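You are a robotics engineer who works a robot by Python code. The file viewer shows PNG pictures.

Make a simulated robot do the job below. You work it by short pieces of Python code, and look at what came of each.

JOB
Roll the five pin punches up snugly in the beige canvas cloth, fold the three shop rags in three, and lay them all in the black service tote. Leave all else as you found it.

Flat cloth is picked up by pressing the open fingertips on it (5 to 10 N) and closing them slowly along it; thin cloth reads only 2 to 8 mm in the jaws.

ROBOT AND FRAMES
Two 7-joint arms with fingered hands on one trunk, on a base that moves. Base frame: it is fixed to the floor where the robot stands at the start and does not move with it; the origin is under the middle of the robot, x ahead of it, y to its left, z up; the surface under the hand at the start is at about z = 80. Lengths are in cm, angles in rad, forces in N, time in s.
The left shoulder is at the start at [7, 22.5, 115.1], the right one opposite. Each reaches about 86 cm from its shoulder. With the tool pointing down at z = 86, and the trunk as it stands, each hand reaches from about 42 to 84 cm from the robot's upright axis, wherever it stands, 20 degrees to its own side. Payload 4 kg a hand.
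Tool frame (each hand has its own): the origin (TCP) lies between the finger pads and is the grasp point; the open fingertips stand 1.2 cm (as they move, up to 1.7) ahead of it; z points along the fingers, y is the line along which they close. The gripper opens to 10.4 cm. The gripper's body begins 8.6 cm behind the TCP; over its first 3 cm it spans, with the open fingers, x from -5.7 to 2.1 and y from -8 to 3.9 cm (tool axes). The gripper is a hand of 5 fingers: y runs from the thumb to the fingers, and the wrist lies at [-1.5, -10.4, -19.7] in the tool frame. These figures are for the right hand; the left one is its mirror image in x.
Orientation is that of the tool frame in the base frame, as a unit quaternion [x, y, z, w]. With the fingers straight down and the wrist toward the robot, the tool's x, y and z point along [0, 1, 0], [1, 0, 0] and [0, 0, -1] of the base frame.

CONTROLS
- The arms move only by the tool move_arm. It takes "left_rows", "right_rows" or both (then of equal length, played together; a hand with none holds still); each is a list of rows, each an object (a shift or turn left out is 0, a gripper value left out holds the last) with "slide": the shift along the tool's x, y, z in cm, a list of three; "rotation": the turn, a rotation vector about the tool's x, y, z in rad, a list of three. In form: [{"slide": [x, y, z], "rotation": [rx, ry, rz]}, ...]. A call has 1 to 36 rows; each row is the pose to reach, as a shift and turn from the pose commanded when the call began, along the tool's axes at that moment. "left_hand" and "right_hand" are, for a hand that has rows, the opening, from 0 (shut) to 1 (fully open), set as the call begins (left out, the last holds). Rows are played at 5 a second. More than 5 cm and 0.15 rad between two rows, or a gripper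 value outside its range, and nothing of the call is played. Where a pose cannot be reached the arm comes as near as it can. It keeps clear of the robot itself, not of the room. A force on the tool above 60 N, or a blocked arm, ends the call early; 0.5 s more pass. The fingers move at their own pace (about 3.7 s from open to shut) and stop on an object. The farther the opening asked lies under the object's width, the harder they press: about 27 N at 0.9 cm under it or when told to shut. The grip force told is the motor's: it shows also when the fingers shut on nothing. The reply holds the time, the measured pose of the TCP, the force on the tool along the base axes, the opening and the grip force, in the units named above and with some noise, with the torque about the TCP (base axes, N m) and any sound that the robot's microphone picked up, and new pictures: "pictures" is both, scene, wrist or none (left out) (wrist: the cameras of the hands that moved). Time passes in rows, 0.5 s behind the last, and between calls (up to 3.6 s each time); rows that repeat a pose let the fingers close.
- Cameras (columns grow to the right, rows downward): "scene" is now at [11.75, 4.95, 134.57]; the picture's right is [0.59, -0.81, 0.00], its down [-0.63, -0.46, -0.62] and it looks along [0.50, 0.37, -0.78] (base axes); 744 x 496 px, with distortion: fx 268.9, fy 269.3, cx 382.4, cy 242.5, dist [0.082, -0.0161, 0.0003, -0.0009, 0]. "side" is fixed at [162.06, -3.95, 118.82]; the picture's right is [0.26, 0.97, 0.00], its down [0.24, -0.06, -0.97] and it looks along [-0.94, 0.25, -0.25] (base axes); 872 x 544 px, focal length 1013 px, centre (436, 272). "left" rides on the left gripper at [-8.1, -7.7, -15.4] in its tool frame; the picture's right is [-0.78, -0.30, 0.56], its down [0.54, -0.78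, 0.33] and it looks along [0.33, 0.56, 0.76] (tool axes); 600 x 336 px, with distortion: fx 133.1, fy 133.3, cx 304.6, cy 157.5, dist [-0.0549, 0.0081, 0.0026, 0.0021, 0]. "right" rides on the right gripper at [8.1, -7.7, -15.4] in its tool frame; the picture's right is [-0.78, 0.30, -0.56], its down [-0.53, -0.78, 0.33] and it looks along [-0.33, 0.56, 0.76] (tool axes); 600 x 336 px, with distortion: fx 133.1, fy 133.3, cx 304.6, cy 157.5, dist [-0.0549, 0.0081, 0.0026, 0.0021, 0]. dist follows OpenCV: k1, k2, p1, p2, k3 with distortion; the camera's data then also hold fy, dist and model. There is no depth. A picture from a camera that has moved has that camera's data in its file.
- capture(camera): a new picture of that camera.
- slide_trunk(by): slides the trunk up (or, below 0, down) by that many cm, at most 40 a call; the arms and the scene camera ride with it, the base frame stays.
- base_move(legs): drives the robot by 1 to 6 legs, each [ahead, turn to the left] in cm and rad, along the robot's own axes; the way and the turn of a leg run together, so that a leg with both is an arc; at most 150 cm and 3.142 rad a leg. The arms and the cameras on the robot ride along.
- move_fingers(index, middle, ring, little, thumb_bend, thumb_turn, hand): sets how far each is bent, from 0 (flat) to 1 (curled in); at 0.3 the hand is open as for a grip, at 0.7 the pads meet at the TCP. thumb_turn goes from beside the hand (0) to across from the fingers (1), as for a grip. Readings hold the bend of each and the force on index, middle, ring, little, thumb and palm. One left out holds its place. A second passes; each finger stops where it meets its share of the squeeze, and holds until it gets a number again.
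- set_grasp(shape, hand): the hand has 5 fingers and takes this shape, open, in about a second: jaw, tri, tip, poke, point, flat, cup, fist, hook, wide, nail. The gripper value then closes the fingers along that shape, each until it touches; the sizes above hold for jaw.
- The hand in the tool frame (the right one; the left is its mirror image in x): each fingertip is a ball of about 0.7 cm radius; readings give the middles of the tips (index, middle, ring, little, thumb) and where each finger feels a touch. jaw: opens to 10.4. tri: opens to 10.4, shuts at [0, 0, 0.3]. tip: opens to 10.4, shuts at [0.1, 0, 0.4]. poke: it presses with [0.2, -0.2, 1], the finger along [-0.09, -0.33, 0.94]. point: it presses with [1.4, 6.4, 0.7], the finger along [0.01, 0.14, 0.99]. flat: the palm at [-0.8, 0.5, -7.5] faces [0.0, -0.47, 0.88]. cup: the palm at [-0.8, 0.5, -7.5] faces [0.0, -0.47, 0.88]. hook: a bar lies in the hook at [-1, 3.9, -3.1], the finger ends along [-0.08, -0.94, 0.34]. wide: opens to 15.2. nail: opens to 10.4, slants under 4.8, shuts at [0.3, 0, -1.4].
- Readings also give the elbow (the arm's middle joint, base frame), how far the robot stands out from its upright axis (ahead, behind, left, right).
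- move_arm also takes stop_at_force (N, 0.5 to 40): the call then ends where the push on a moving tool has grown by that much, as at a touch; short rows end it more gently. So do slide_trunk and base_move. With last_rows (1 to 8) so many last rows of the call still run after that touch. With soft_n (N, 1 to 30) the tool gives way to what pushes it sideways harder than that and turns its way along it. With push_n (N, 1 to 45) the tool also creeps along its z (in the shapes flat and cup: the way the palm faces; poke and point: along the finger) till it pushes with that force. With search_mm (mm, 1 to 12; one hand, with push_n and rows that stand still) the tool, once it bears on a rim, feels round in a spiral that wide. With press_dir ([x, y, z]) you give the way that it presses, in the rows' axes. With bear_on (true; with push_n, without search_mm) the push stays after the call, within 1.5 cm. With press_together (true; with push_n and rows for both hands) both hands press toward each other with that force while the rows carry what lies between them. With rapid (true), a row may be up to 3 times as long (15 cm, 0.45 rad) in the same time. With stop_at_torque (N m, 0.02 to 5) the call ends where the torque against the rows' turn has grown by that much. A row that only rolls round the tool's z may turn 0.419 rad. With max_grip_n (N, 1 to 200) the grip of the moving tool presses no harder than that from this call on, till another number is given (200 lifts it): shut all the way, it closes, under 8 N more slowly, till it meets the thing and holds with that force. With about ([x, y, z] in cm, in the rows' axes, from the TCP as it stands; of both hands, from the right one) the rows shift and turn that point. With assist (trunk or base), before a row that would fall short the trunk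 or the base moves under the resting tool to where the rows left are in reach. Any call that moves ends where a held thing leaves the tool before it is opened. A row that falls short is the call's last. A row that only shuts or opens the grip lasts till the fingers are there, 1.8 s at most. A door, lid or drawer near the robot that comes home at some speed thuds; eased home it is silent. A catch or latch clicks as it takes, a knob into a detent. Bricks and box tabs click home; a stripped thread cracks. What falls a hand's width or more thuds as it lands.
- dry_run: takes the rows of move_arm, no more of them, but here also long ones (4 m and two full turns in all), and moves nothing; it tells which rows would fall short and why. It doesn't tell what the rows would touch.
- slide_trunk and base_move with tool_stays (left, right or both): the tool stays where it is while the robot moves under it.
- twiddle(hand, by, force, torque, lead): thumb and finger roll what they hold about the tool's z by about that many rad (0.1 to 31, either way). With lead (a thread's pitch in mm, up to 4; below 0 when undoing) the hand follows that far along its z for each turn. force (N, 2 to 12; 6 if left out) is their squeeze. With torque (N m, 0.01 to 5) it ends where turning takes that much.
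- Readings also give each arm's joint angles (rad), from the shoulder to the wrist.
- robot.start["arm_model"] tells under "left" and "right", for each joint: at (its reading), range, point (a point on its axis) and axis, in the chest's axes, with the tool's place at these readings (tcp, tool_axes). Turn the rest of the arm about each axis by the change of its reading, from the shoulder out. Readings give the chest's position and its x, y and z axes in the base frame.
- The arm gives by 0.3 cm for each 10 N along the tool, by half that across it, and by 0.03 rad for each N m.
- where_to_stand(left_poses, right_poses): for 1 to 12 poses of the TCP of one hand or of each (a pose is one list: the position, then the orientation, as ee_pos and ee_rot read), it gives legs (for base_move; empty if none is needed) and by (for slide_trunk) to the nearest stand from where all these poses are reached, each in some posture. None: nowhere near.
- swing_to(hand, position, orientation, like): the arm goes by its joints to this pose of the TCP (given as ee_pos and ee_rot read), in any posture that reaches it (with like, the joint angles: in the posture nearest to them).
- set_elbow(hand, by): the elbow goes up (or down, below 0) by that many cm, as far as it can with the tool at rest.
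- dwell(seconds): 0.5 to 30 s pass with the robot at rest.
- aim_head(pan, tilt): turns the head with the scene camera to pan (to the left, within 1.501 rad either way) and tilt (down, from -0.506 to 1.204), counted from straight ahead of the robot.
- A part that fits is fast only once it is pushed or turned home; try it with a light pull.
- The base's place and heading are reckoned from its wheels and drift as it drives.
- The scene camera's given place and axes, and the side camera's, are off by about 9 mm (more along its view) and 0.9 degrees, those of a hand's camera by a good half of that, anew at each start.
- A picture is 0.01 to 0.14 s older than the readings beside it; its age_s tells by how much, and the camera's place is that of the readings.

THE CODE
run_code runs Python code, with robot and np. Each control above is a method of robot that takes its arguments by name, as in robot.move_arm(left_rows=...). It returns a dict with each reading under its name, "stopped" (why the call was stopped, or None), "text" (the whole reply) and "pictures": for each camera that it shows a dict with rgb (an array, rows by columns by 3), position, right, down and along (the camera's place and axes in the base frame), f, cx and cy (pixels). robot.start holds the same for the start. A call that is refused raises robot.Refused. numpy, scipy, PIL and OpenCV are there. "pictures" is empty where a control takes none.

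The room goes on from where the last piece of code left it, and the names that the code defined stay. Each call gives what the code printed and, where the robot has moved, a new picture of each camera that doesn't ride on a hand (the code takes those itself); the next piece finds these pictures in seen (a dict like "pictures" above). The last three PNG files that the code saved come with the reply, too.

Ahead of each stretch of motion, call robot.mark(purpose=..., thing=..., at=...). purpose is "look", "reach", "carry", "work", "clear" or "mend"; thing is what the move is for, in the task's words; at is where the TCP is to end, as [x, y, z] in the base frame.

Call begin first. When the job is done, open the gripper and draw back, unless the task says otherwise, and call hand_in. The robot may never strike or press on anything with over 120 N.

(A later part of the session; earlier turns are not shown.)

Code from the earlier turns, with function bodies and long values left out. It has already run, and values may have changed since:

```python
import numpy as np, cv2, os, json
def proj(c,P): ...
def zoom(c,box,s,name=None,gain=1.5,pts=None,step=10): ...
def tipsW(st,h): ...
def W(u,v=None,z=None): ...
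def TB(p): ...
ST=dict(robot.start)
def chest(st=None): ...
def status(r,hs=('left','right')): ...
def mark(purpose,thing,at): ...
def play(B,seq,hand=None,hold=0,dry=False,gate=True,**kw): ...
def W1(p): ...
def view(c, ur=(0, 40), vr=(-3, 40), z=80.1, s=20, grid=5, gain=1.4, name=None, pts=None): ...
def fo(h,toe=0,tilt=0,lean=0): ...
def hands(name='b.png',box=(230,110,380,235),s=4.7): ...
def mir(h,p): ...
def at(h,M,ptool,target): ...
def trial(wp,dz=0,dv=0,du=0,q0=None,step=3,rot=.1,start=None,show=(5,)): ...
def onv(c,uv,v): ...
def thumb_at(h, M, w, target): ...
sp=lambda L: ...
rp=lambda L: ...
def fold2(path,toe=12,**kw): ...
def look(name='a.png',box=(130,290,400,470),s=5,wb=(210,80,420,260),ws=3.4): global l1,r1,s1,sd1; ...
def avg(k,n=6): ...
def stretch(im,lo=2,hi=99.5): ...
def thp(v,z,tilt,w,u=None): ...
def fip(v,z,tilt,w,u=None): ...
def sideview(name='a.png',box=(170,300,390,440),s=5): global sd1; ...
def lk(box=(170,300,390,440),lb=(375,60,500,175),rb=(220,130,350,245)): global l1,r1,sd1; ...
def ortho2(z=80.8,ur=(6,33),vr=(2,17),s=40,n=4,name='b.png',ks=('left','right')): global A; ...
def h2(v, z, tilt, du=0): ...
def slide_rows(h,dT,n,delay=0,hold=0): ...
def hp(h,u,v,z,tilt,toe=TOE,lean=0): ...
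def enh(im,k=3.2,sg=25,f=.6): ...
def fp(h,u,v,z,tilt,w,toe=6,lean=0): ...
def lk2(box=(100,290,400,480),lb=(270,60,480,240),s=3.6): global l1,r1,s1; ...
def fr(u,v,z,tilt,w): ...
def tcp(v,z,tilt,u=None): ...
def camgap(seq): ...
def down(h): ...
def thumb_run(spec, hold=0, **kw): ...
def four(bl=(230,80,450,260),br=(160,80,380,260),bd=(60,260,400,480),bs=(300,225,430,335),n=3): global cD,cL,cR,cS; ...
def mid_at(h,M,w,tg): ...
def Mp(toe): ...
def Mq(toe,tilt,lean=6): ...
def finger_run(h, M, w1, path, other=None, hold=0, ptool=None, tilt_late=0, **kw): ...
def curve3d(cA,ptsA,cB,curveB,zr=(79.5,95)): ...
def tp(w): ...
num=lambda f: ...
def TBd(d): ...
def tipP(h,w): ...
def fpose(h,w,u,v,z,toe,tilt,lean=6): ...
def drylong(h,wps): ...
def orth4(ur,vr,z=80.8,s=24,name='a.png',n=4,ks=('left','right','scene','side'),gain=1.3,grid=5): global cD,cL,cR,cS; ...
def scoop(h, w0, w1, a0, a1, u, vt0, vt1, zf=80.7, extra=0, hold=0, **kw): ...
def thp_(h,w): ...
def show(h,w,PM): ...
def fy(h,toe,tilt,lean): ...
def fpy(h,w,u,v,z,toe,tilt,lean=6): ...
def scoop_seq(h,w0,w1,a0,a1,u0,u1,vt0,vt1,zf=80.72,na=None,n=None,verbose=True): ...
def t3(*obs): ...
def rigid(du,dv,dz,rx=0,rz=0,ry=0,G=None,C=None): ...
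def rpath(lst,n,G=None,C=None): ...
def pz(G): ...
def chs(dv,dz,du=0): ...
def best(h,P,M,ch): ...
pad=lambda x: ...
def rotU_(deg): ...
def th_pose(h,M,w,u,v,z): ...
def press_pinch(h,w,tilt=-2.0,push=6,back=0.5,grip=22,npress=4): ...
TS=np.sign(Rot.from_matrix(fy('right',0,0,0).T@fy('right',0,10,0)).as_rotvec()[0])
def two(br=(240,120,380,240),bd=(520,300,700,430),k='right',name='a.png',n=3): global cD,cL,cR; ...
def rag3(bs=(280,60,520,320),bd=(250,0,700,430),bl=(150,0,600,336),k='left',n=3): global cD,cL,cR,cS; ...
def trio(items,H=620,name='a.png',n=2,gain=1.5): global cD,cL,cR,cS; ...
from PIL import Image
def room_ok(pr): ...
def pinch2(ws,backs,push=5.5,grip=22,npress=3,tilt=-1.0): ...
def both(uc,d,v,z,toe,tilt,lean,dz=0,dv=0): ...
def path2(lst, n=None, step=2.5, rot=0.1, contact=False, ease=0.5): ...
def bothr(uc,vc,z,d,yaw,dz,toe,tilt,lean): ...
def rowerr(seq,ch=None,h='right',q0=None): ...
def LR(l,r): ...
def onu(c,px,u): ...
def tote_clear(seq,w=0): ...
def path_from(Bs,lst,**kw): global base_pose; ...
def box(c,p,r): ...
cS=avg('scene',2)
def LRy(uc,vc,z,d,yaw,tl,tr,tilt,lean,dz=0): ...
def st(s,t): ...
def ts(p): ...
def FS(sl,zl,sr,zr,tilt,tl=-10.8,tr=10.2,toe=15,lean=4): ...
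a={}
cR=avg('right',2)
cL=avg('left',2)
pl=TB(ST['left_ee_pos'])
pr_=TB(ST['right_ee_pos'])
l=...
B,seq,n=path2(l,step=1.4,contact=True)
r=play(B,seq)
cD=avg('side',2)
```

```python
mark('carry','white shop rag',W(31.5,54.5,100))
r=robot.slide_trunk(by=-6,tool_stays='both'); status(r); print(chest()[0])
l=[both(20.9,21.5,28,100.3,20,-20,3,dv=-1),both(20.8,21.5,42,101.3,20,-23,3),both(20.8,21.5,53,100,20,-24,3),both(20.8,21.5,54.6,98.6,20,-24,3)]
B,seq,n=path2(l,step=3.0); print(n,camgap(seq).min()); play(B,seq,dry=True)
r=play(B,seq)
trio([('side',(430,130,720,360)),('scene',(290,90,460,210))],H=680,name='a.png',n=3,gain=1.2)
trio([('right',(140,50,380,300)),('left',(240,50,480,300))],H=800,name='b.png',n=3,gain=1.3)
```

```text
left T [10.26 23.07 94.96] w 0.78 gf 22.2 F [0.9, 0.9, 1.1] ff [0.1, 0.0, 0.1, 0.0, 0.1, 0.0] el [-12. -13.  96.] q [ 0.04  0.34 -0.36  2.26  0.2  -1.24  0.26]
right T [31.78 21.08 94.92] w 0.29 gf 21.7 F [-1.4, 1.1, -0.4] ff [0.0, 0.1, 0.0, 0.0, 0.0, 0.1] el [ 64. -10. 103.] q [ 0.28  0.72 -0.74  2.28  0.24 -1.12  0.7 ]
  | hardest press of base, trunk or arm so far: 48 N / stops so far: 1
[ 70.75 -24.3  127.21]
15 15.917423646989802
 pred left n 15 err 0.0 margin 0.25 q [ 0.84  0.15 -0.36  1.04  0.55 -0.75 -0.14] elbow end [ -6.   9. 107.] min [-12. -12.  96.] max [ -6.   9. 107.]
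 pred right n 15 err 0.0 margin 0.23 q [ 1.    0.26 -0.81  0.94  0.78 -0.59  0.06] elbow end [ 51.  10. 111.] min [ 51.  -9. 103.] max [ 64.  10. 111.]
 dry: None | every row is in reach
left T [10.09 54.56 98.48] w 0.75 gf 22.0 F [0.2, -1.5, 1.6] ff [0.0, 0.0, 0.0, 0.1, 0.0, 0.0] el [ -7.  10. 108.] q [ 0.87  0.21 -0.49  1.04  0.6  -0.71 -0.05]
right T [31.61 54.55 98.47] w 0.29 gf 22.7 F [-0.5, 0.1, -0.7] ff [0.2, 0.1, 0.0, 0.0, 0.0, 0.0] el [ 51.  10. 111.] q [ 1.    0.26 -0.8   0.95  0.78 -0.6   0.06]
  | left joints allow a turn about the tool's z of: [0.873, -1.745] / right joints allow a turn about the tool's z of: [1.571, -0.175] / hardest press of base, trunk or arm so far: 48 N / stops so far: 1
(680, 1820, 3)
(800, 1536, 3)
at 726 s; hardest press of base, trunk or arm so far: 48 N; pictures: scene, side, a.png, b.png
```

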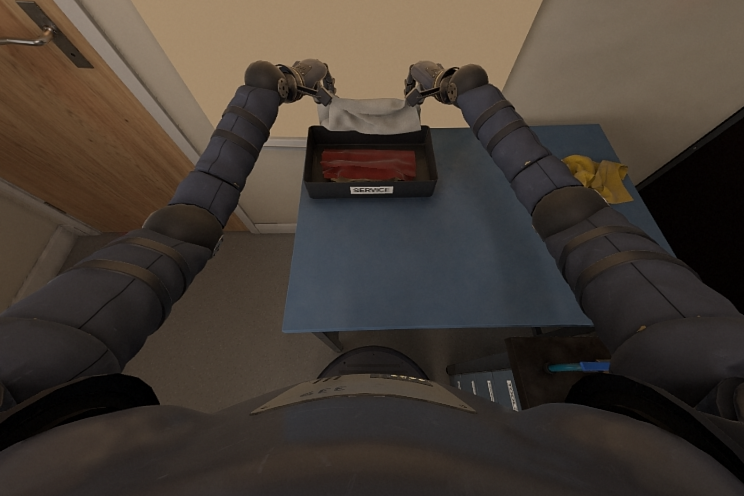

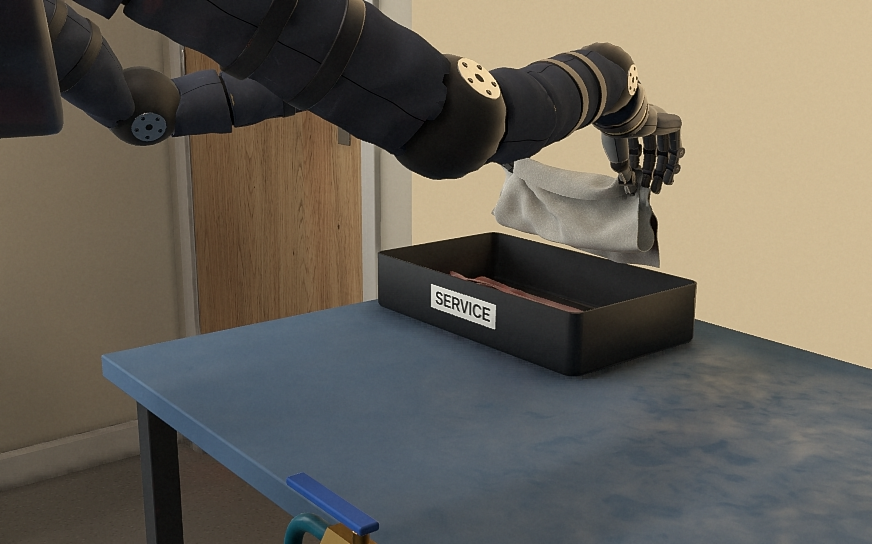

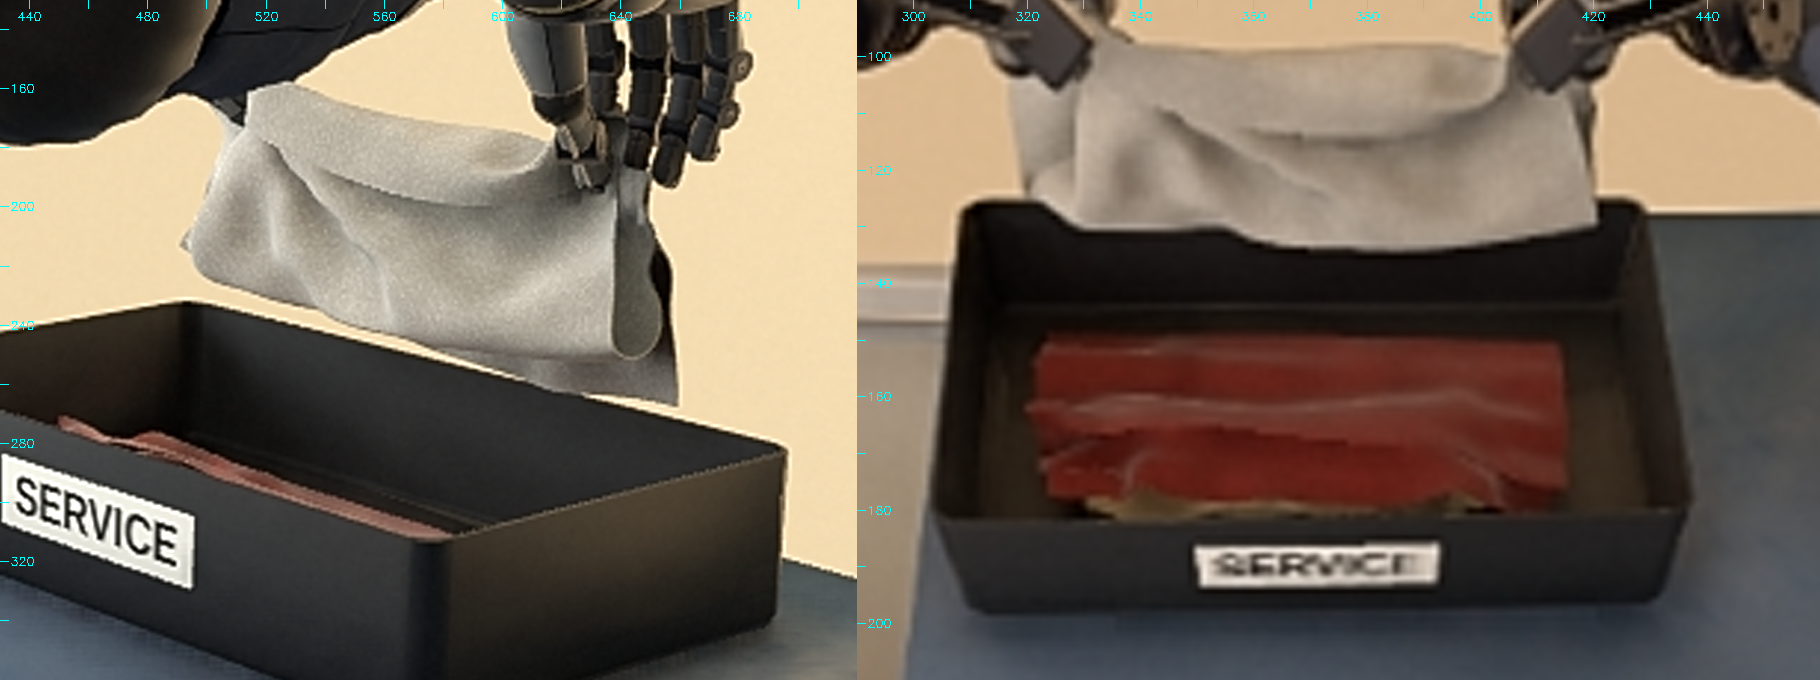

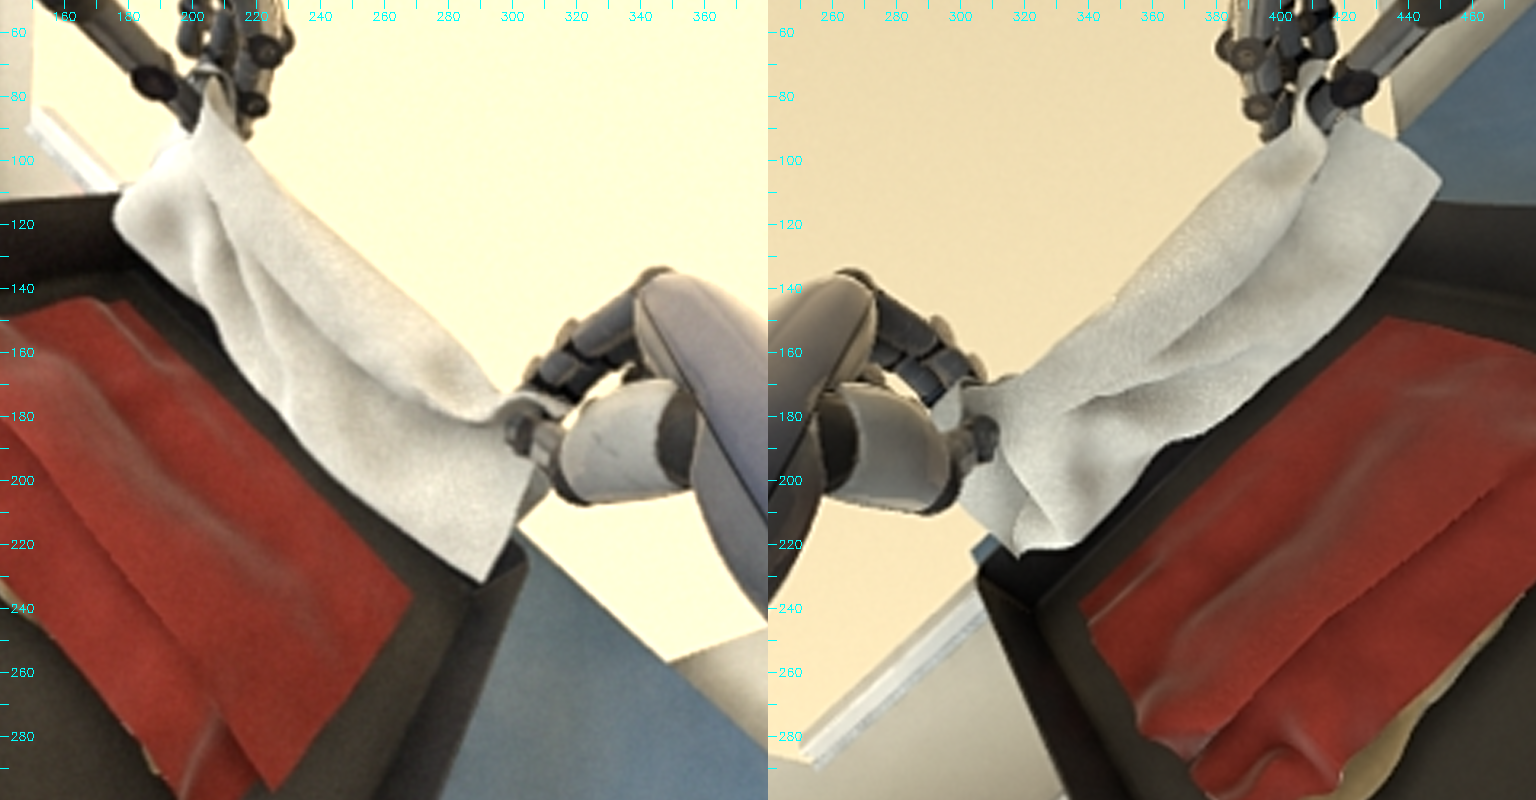

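```python
for u in (34,35,36): print(u,np.round(onu(cD,(659,267),u),1),np.round(onu(cD,(644,251),u),1))
print(proj(cD,np.array([W(u,59.2,87.4) for u in (20,25,30,35,39)])).round(0).tolist())
print('loopR',t3((cR,(290.5,232)),(cS,(420.5,129.5)),(cL,(450,106))),'loopL',t3((cL,(319,223)),(cD,(491,213))))
print('red far R',t3((cR,(268.5,236)),(cL,(433.5,149)),(cS,(414,151))),'red edge near R',t3((cR,(226,297)),(cS,(415,170.5))))
l=[both(20.8,21.5,53.6,96.3,20,-24,3),both(20.8,21.5,54.6,93.6,20,-24,3),both(20.8,21.5,55.3,91.6,20,-24,3),both(20.8,21.5,53.6,90,20,-25,3),both(20.8,21.5,51.3,88.2,20,-26,3),both(20.8,21.5,49.4,86.6,20,-27,3)]
B,seq,n=path2(l,step=1.3); print(n,tote_clear(seq,0.5),tote_clear({h:seq[h][-1:] for h in seq},3)); play(B,seq,dry=True);
```

```text
34 [34.  57.4 88.6] [34.  54.4 91. ]
35 [35.  56.1 88.9] [35.  53.2 91.3]
36 [36.  54.9 89.3] [36.  52.  91.7]
[[586.0, 253.0], [613.0, 260.0], [643.0, 268.0], [674.0, 275.0], [701.0, 282.0]]
loopR [35.2 51.8 92.1] loopL [ 6.9 53.8 91.5]
red far R [35.  55.2 80.9] red edge near R [33.9 43.3 85.2]
14 {'left': (np.float64(3.3), 13, np.int64(3), array([ 6.3, 51.5, 88. ])), 'right': (np.float64(3.0), 13, np.int64(3), array([35.3, 51.5, 88. ]))} {'left': (np.float64(3.8), 0, np.int64(3), array([ 6.7, 52.5, 88.6])), 'right': (np.float64(3.5), 0, np.int64(3), array([34.9, 52.5, 88.6]))}
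 pred left n 14 err 0.0 margin 0.57 q [ 0.61  0.22 -0.48  1.08  0.57 -0.44 -0.1 ] elbow end [ -8.   4. 102.] min [ -8.   4. 102.] max [ -6.  10. 107.]
 pred right n 14 err 0.0 margin 0.57 q [ 0.73  0.27 -0.77  1.    0.64 -0.35  0.07] elbow end [ 51.   4. 104.] min [ 48.   4. 104.] max [ 51.  10. 110.]
 dry: None | every row is in reach
at 726 s; hardest press of base, trunk or arm so far: 48 N; pictures: scene, side
```

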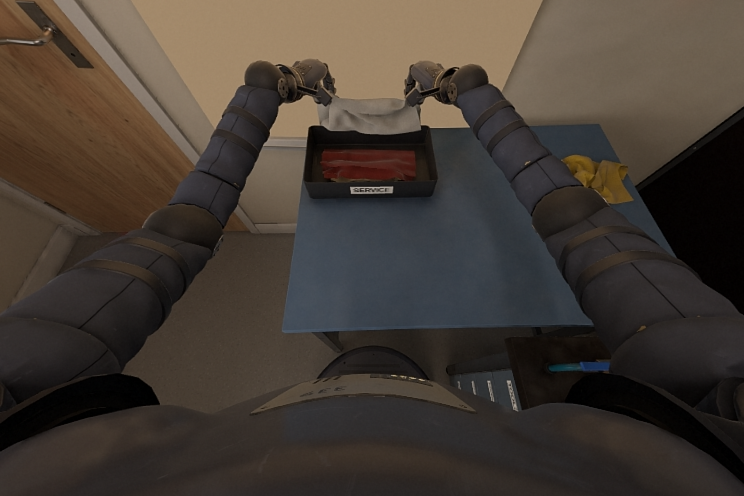

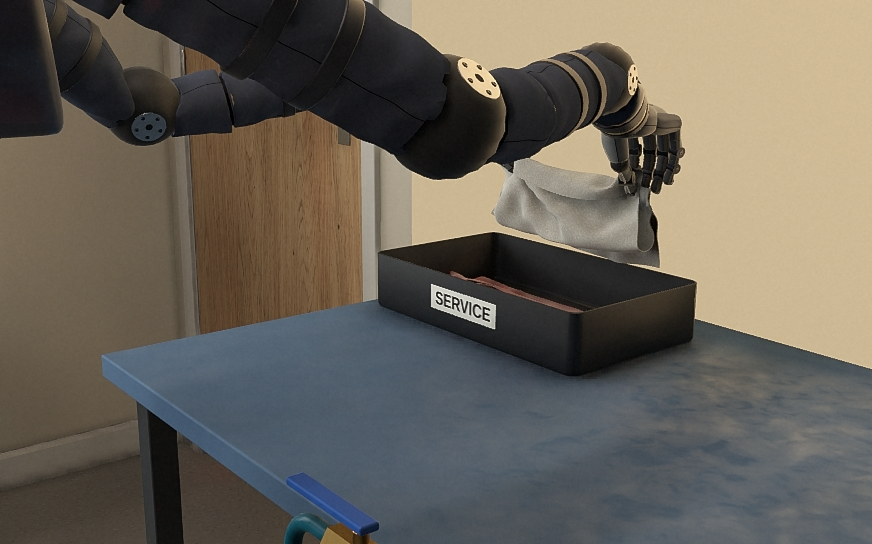

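```python
l=[both(20.8,21.5,53.8,96.3,20,-24,3),both(20.8,21.5,55,93.2,20,-24,3),both(20.8,21.5,55.8,90.7,20,-24,3),both(20.8,21.5,54.1,89.1,20,-25,3),both(20.8,21.5,51.9,87.7,20,-26,3),both(20.8,21.5,50.2,86.5,20,-27,3)]
B,seq,n=path2(l,step=1.3); print(n,tote_clear(seq,0.5))
mark('carry','white shop rag',seq['right'][-1][0]); r=play(B,seq,stop_at_force=8)
trio([('side',(430,190,720,360)),('scene',(295,100,450,205))],H=600,name='a.png',n=3,gain=1.2)
trio([('right',(140,50,400,300)),('left',(220,50,480,300))],H=800,name='b.png',n=3,gain=1.2)
```

```text
15 {'left': (np.float64(2.7), 8, np.int64(2), array([ 7.9, 56.9, 90. ])), 'right': (np.float64(2.7), 8, np.int64(2), array([33.7, 56.9, 90. ]))}
left T [10.06 50.25 86.52] w 0.72 gf 21.8 F [0.8, -0.5, 2.7] ff [0.0, 0.1, 0.1, 0.1, 0.0, 0.1] el [ -7.   4. 102.] q [ 0.63  0.2  -0.48  1.03  0.6  -0.43 -0.13]
right T [31.54 50.28 86.47] w 0.29 gf 22.1 F [-0.9, 0.9, 0.9] ff [0.1, 0.1, 0.0, 0.0, 0.0, 0.0] el [ 50.   5. 104.] q [ 0.75  0.25 -0.77  0.94  0.69 -0.33  0.02]
  | left joints allow a turn about the tool's z of: [0.175, -0.524] / right joints allow a turn about the tool's z of: [0.698, 0.0] / hardest press of base, trunk or arm so far: 48 N / stops so far: 1
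(600, 1908, 3)
(800, 1664, 3)
at 733 s; hardest press of base, trunk or arm so far: 48 N; pictures: scene, side, a.png, b.png
```

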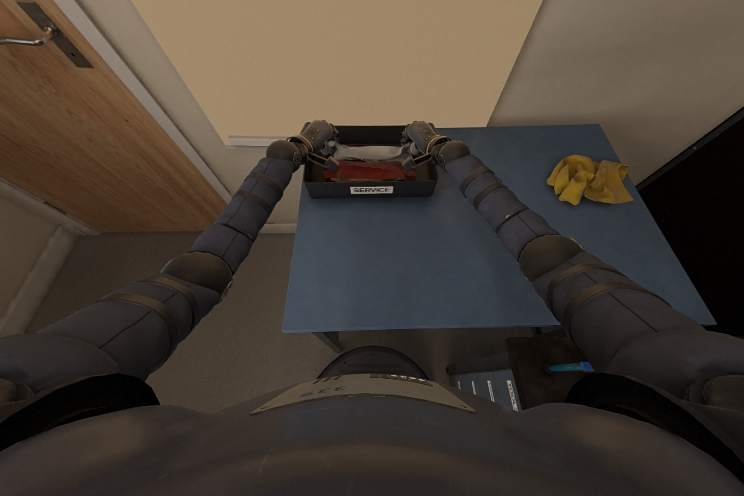

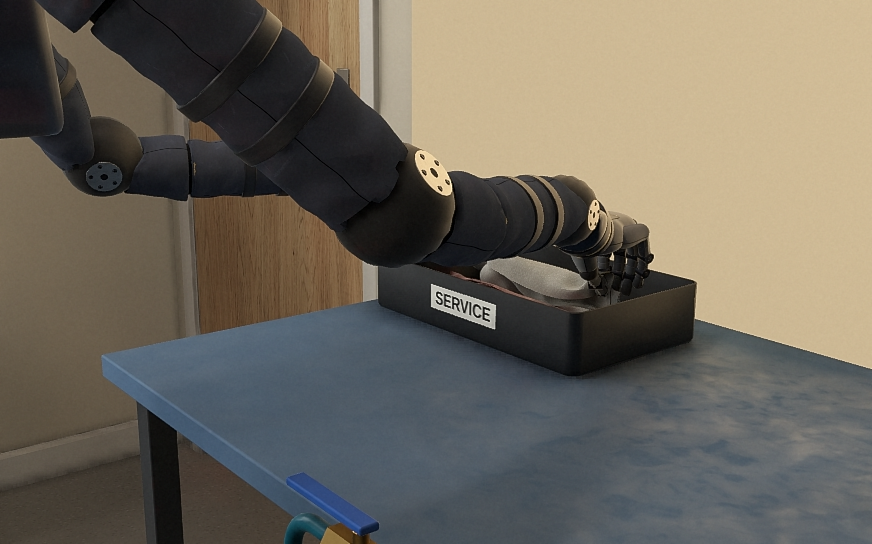

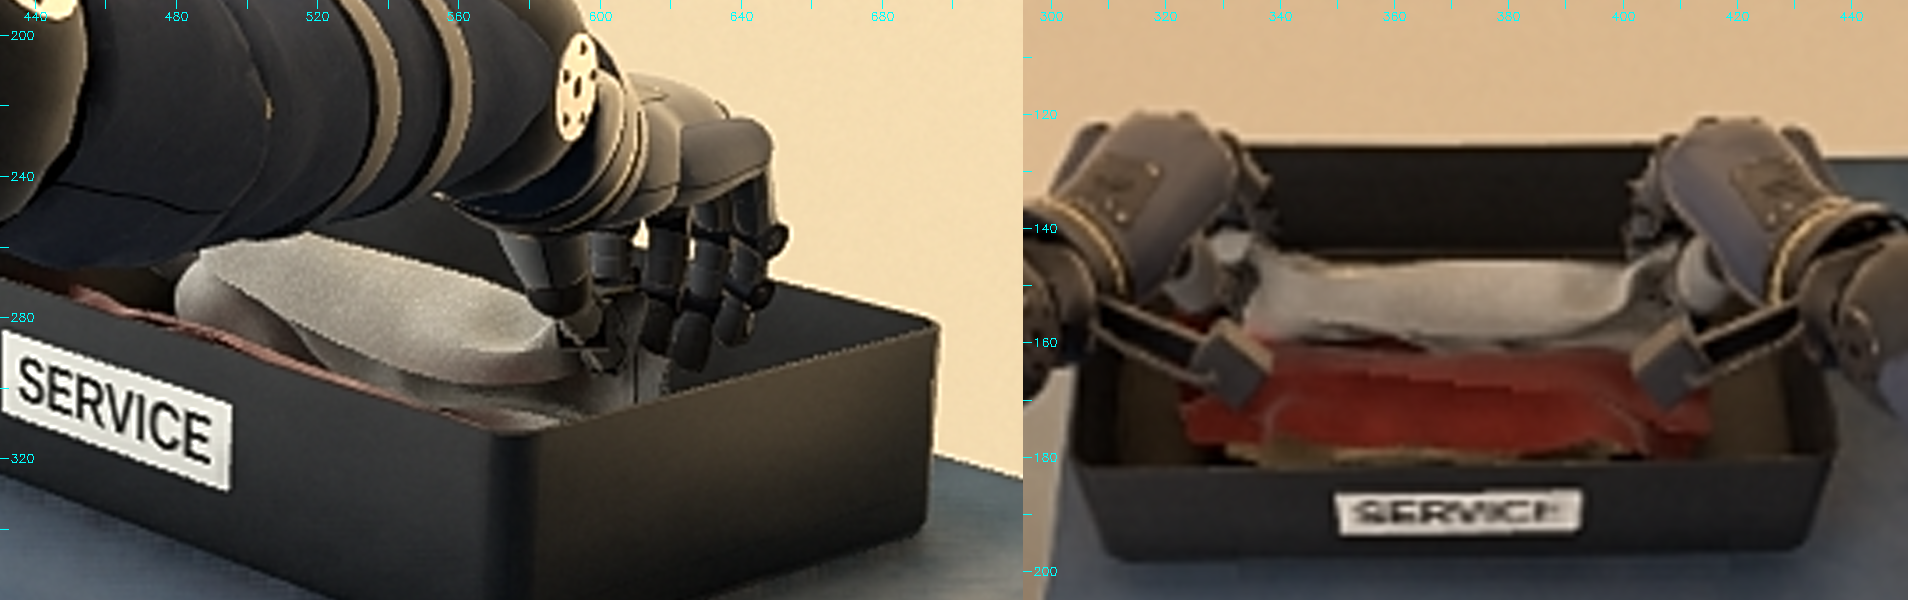

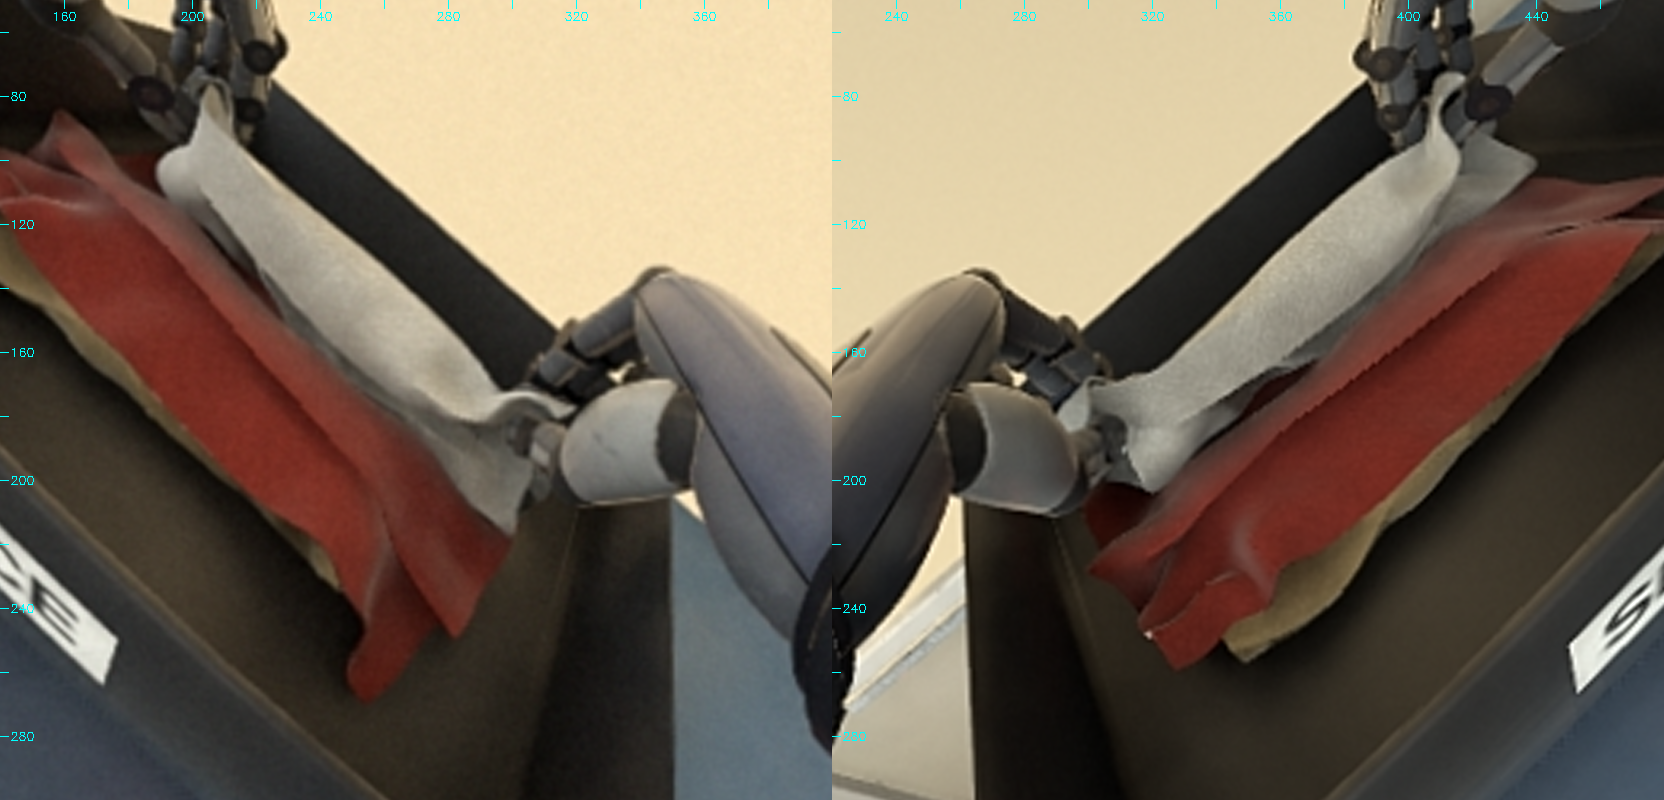

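```python
print('loopR',t3((cR,(300,216)),(cL,(440,100))))
l=[both(20.8,21.5,48.6,86.4,20,-29,3),both(20.8,21.5,47.0,86.2,20,-31,3)]
B,seq,n=path2(l,step=1.0); print(n,tote_clear(seq,0.5),tote_clear({h:seq[h][-1:] for h in seq},3))
pr=play(B,seq,dry=True)
mark('carry','white shop rag',seq['right'][-1][0]); r=play(B,seq,stop_at_force=8)
trio([('side',(430,190,720,360)),('scene',(295,100,450,205))],H=600,name='a.png',n=3,gain=1.2)
trio([('right',(140,50,400,300)),('left',(220,50,480,300))],H=800,name='b.png',n=3,gain=1.2)
```

```text
loopR [34.6 48.9 82.5]
4 {'left': (np.float64(2.5), 3, np.int64(17), array([ 7.4, 40.8, 89.8])), 'right': (np.float64(2.5), 3, np.int64(17), array([34.2, 40.8, 89.8]))} {'left': (np.float64(2.5), 0, np.int64(17), array([ 7.4, 40.8, 89.8])), 'right': (np.float64(2.5), 0, np.int64(17), array([34.2, 40.8, 89.8]))}
 pred left n 4 err 0.0 margin 0.61 q [ 0.49  0.23 -0.44  1.2   0.53 -0.39 -0.1 ] elbow end [-8.  0. 99.] min [-8.  0. 99.] max [ -8.   4. 101.]
 pred right n 4 err 0.0 margin 0.66 q [ 0.6   0.29 -0.67  1.13  0.53 -0.31  0.08] elbow end [ 52.   1. 102.] min [ 51.   1. 102.] max [ 52.   4. 104.]
 dry: None | every row is in reach
left T [10.04 46.93 86.27] w 0.61 gf 21.9 F [1.1, -1.3, 2.1] ff [0.1, 0.0, 0.0, 0.0, 0.1, 0.0] el [ -9.   0. 100.] q [ 0.49  0.24 -0.44  1.2   0.54 -0.4  -0.1 ]
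right T [31.6  46.97 86.24] w 0.29 gf 21.6 F [-2.4, 2.3, -0.1] ff [0.0, 0.0, 0.1, 0.0, 0.0, 0.1] el [ 52.   1. 102.] q [ 0.6   0.29 -0.67  1.13  0.54 -0.32  0.08]
  | left joints allow a turn about the tool's z of: [0.175, -0.349] / right joints allow a turn about the tool's z of: [0.524, -0.175] / hardest press of base, trunk or arm so far: 48 N / stops so far: 1
(600, 1908, 3)
(800, 1664, 3)
at 735 s; hardest press of base, trunk or arm so far: 48 N; pictures: scene, side, a.png, b.png
```

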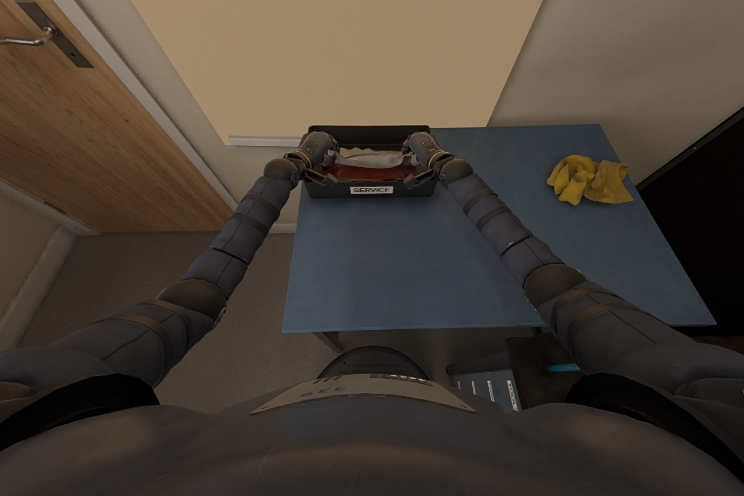

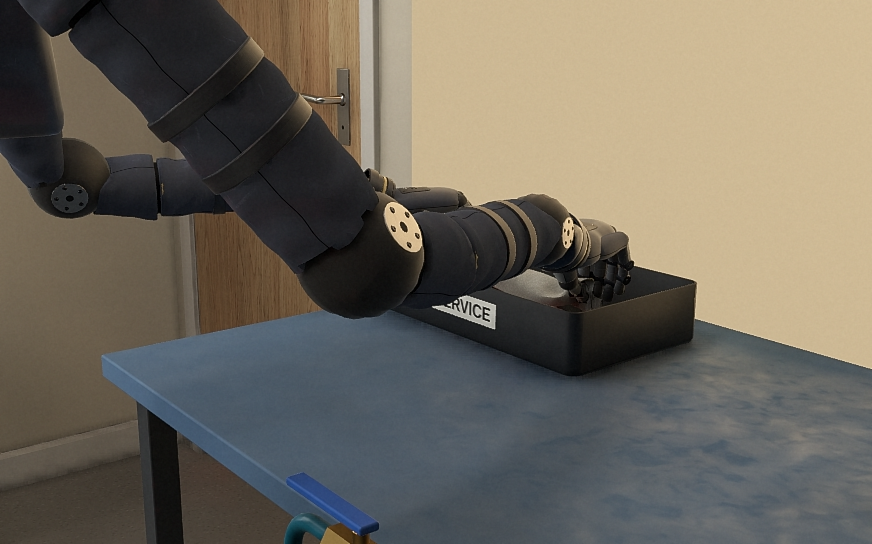

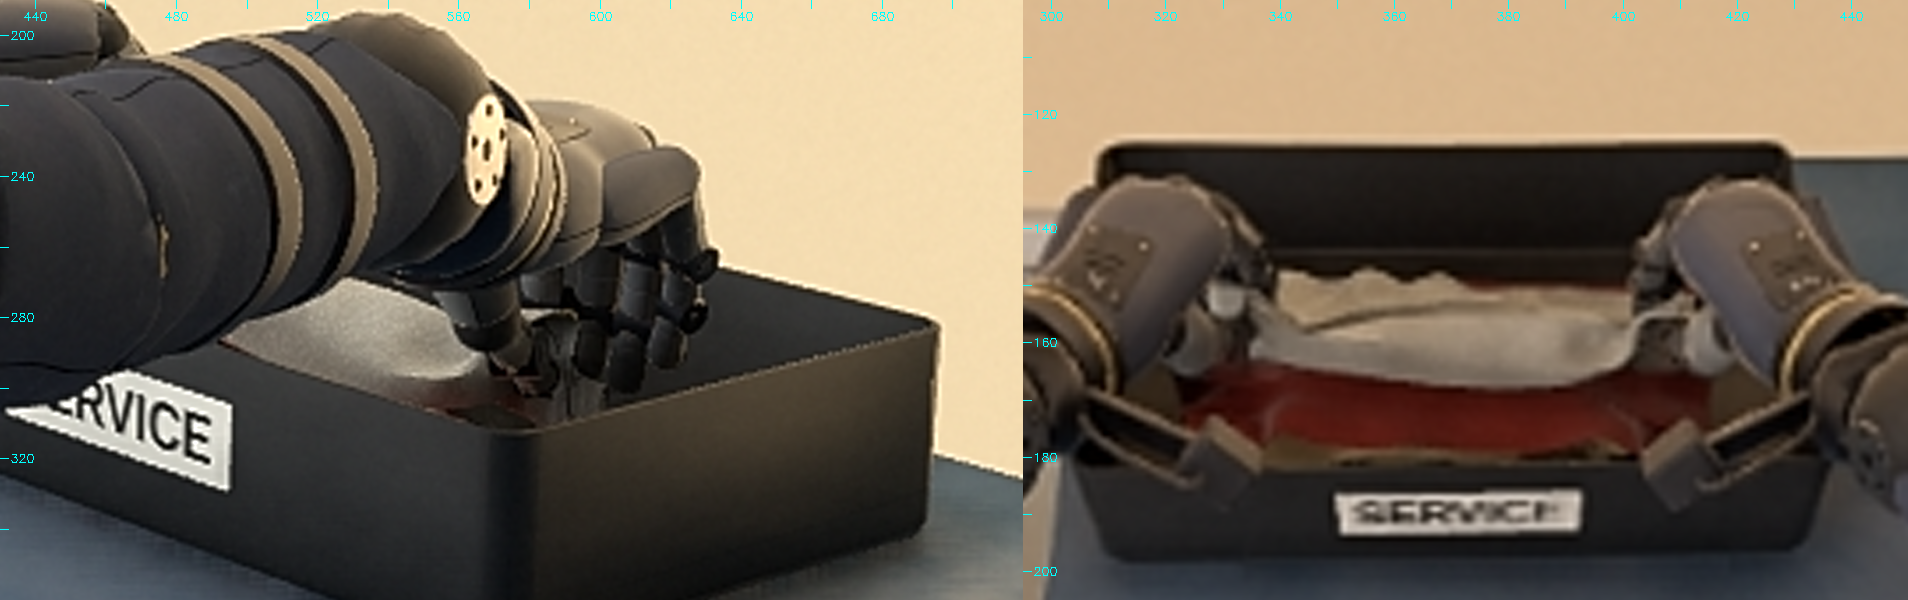

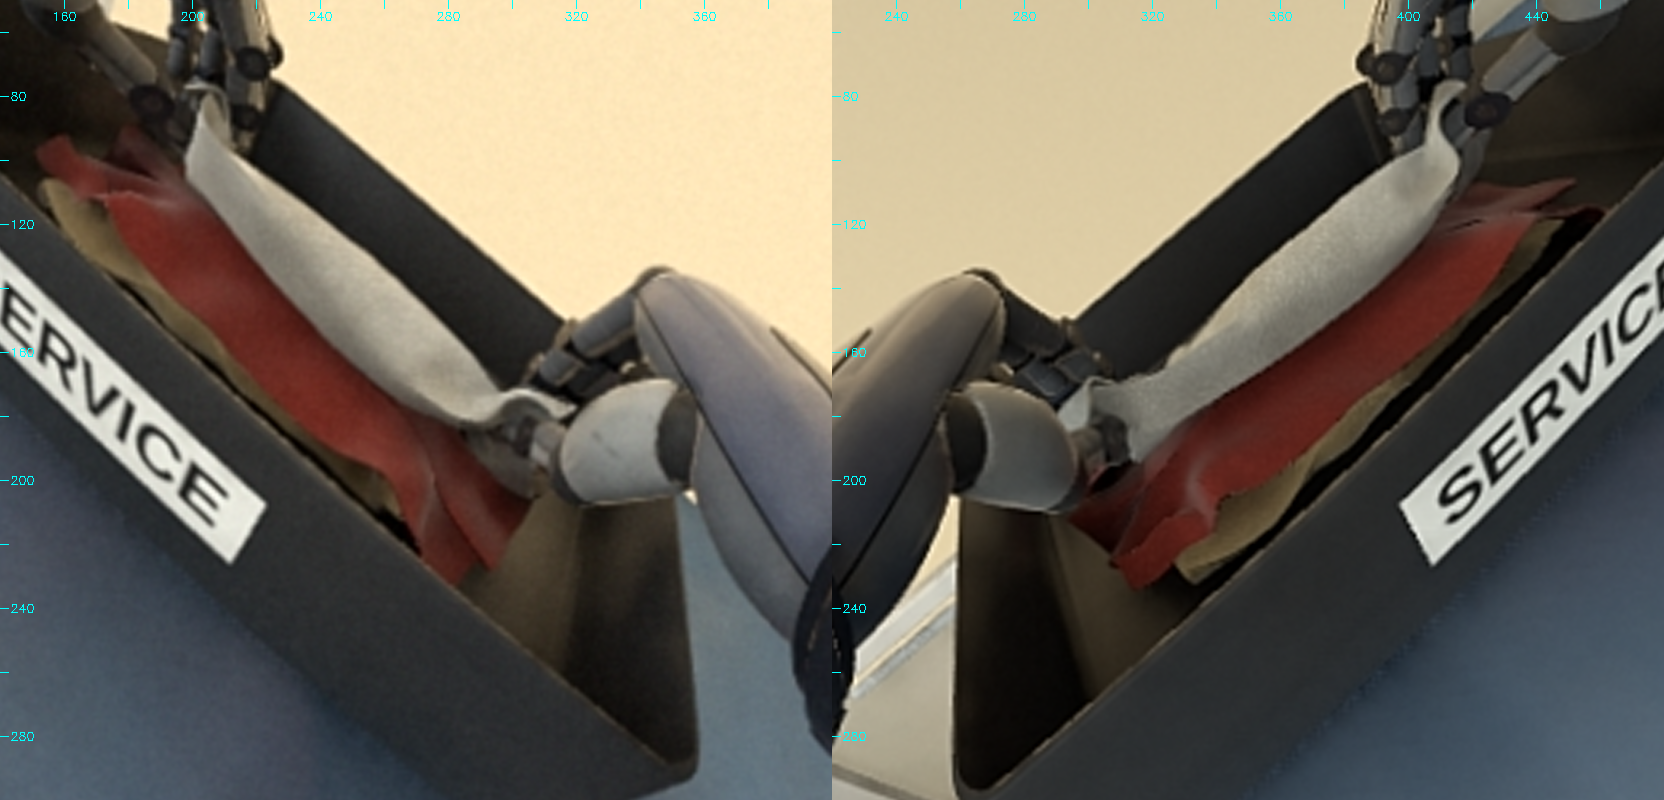

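```python
mark('clear','white shop rag',W(34,44,95))
B,seq,n=path2([both(20.8,21.7,46.2,86.7,20,-29,3)],n=6,ease=0)
Bs={h:seq[h][-1] for h in seq}
_,s2,n2=path_from(Bs,[both(20.8,23.6,45.6,88.6,20,-27,3),both(20.8,26.5,44.5,94,20,-25,3)],step=1.6)
seq={h:seq[h]+s2[h] for h in seq}; print(len(seq['left']),tote_clear(seq,3))
r=play(B,seq,{'left':3.2/10.4,'right':3.2/10.4})
trio([('side',(400,190,720,360)),('scene',(295,100,450,205))],H=560,name='a.png',n=3,gain=1.2)
trio([('right',(140,70,400,300)),('left',(220,70,480,300))],H=800,name='b.png',n=3,gain=1.2)
```

```text
12 {'left': (np.float64(2.4), 5, np.int64(16), array([ 7.8, 41. , 88.2])), 'right': (np.float64(2.4), 5, np.int64(16), array([33.8, 41. , 88.2]))}
left T [ 7.55 44.48 93.91] w 3.25 gf 0.0 F [-0.4, -2.4, 2.5] ff [0.1, 0.0, 0.0, 0.0, 0.0, 0.0] el [-11.   0. 100.] q [ 0.48  0.3  -0.36  1.52  0.47 -0.78  0.02]
right T [34.05 44.46 94.  ] w 3.33 gf 0.1 F [-1.2, 1.5, -0.8] ff [0.0, 0.0, 0.1, 0.0, 0.0, 0.0] el [ 55.   1. 103.] q [ 0.61  0.4  -0.6   1.45  0.54 -0.69  0.17]
  | left joints allow a turn about the tool's z of: [2.443, -0.873] / right joints allow a turn about the tool's z of: [1.222, -1.92] / hardest press of base, trunk or arm so far: 48 N / stops so far: 1
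(560, 1880, 3)
(800, 1808, 3)
at 738 s; hardest press of base, trunk or arm so far: 48 N; pictures: scene, side, a.png, b.png
```

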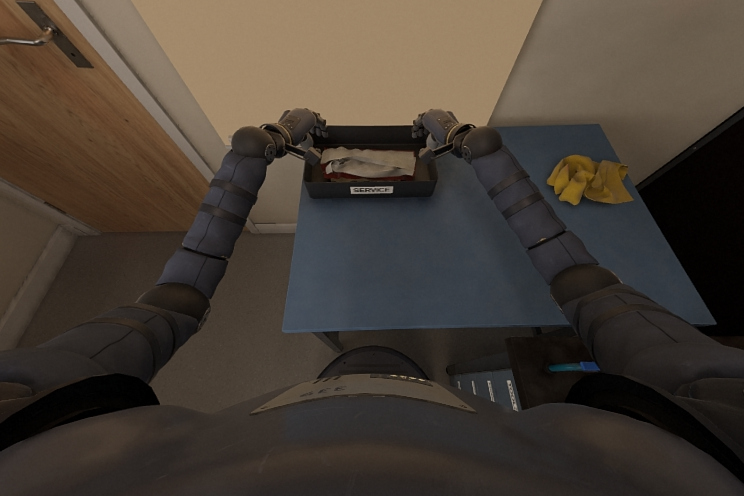

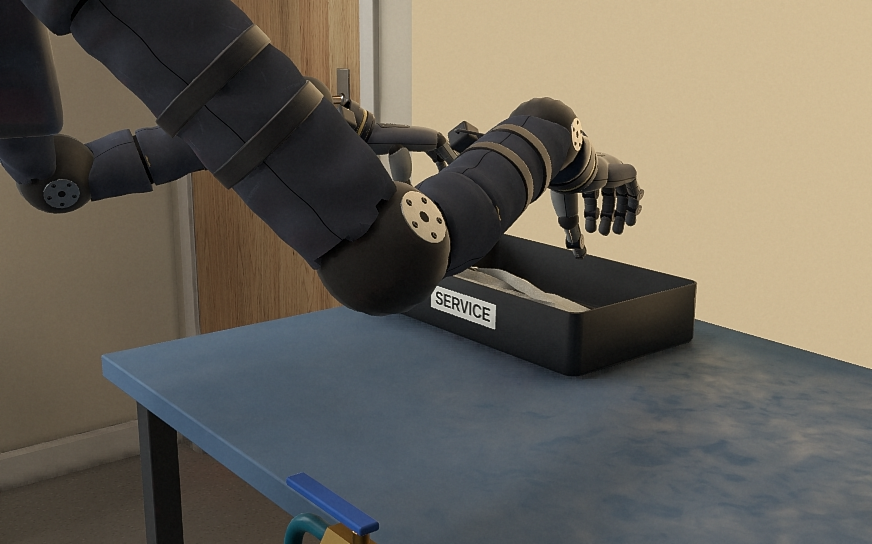

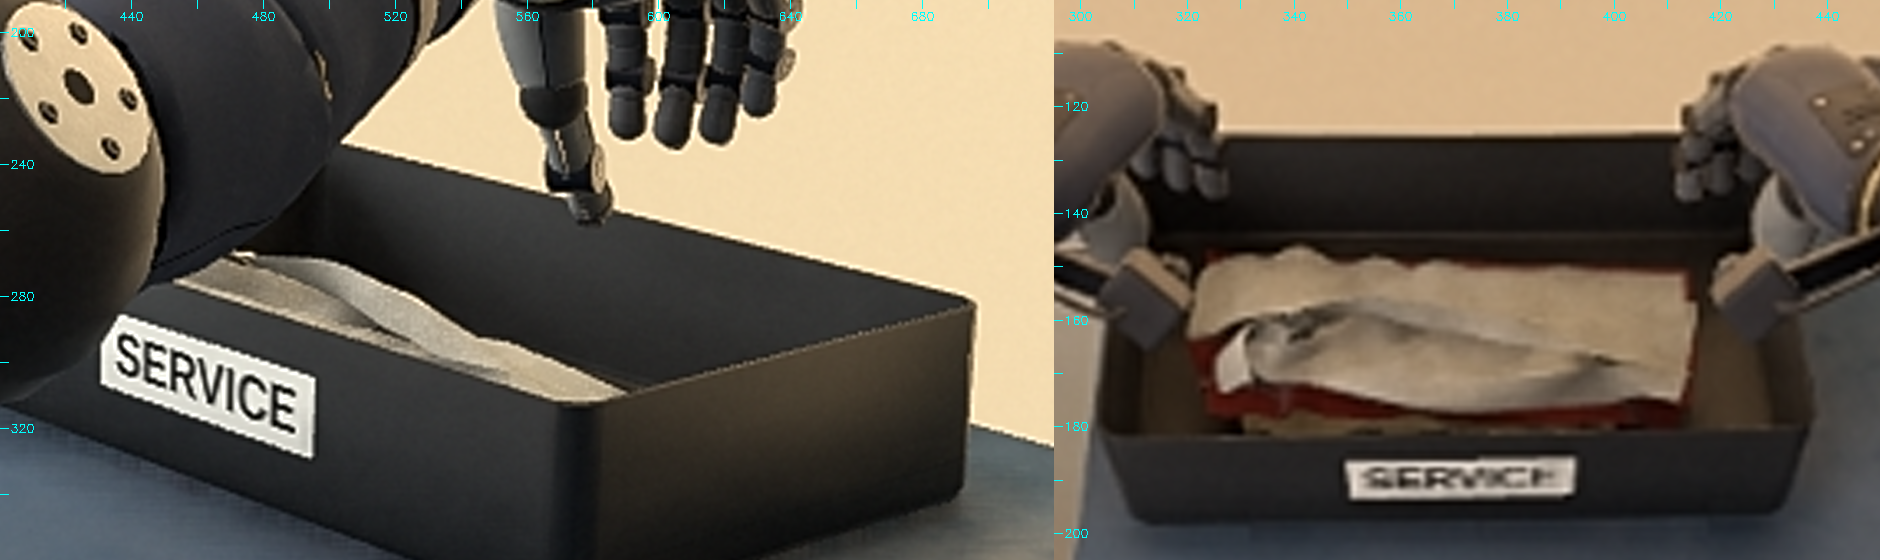

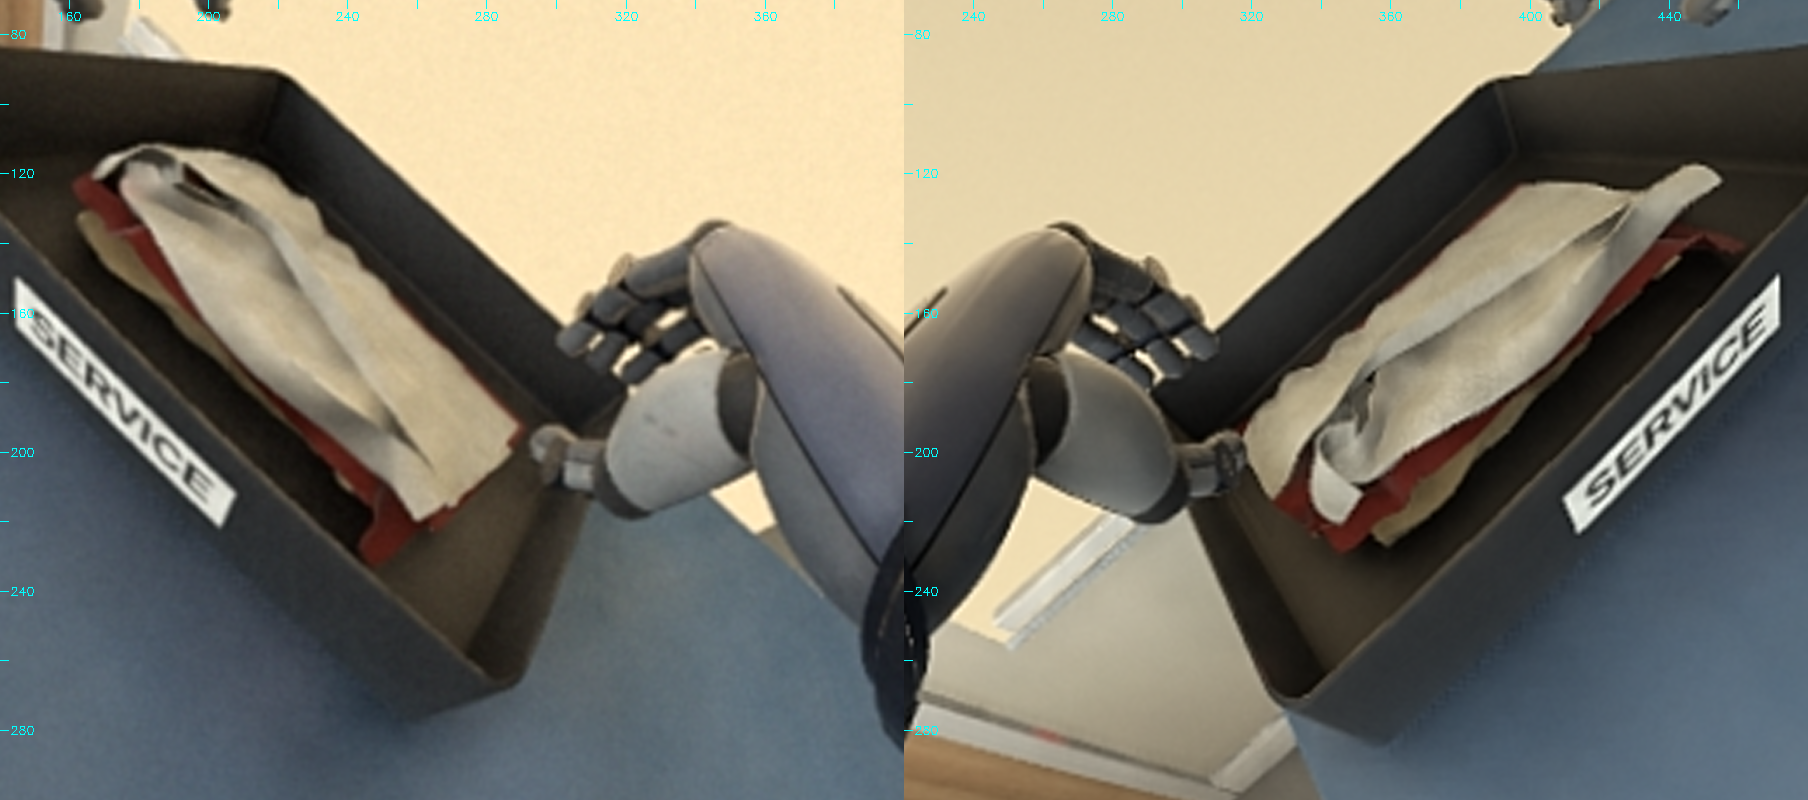

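```python
orth4((0,42),(36,61),z=85,s=22,name='a.png',n=4,gain=1.3,ks=('left','right','scene','side'))
print('ridge',curve3d(cL,[(352,175),(370,163),(390,151),(410,139),(428,129)],cR,[(197,122),(212,131),(225,146),(240,170),(258,197),(265,206)],zr=(82,92)))
print('near',curve3d(cL,[(358,205),(380,192),(400,178),(415,160),(435,137)],cR,[(175,125),(190,140),(205,164),(225,185),(245,203),(260,219)],zr=(82,92)))
print('Rhem',t3((cR,(287,195)),(cL,(397,124))),'Q',t3((cR,(260,219)),(cL,(454,122))),'P',t3((cR,(167,121)),(cL,(346,220))))
cS=avg('scene',10)
Image.fromarray(np.array(zoom(cS,(535,140,645,220),14,gain=1.9,step=10))).save('b.png')
Image.fromarray(np.array(view(cS,ur=(70,102),vr=(28,58),z=81,s=36,grid=5,gain=1.9))).save('c.png')
```

```text
ridge [[14.5 47.6 85.9  1.8]
 [16.9 43.9 89.2  0.1]
 [22.6 46.1 85.4  0.1]
 [26.6 45.1 85.2  0.1]
 [31.1 45.  83.8  0. ]]
near [[11.2 42.7 85.2  0.9]
 [15.9 43.8 82.   3.2]
 [20.2 43.  82.1  3.2]
 [23.9 42.7 83.4  0. ]
 [22.6 38.1 91.4  0.1]]
Rhem [35.  55.2 79.8] Q [33.2 42.1 84.2] P [ 8.  43.5 83.4]
at 738 s; hardest press of base, trunk or arm so far: 48 N; pictures: a.png, b.png, c.png
```

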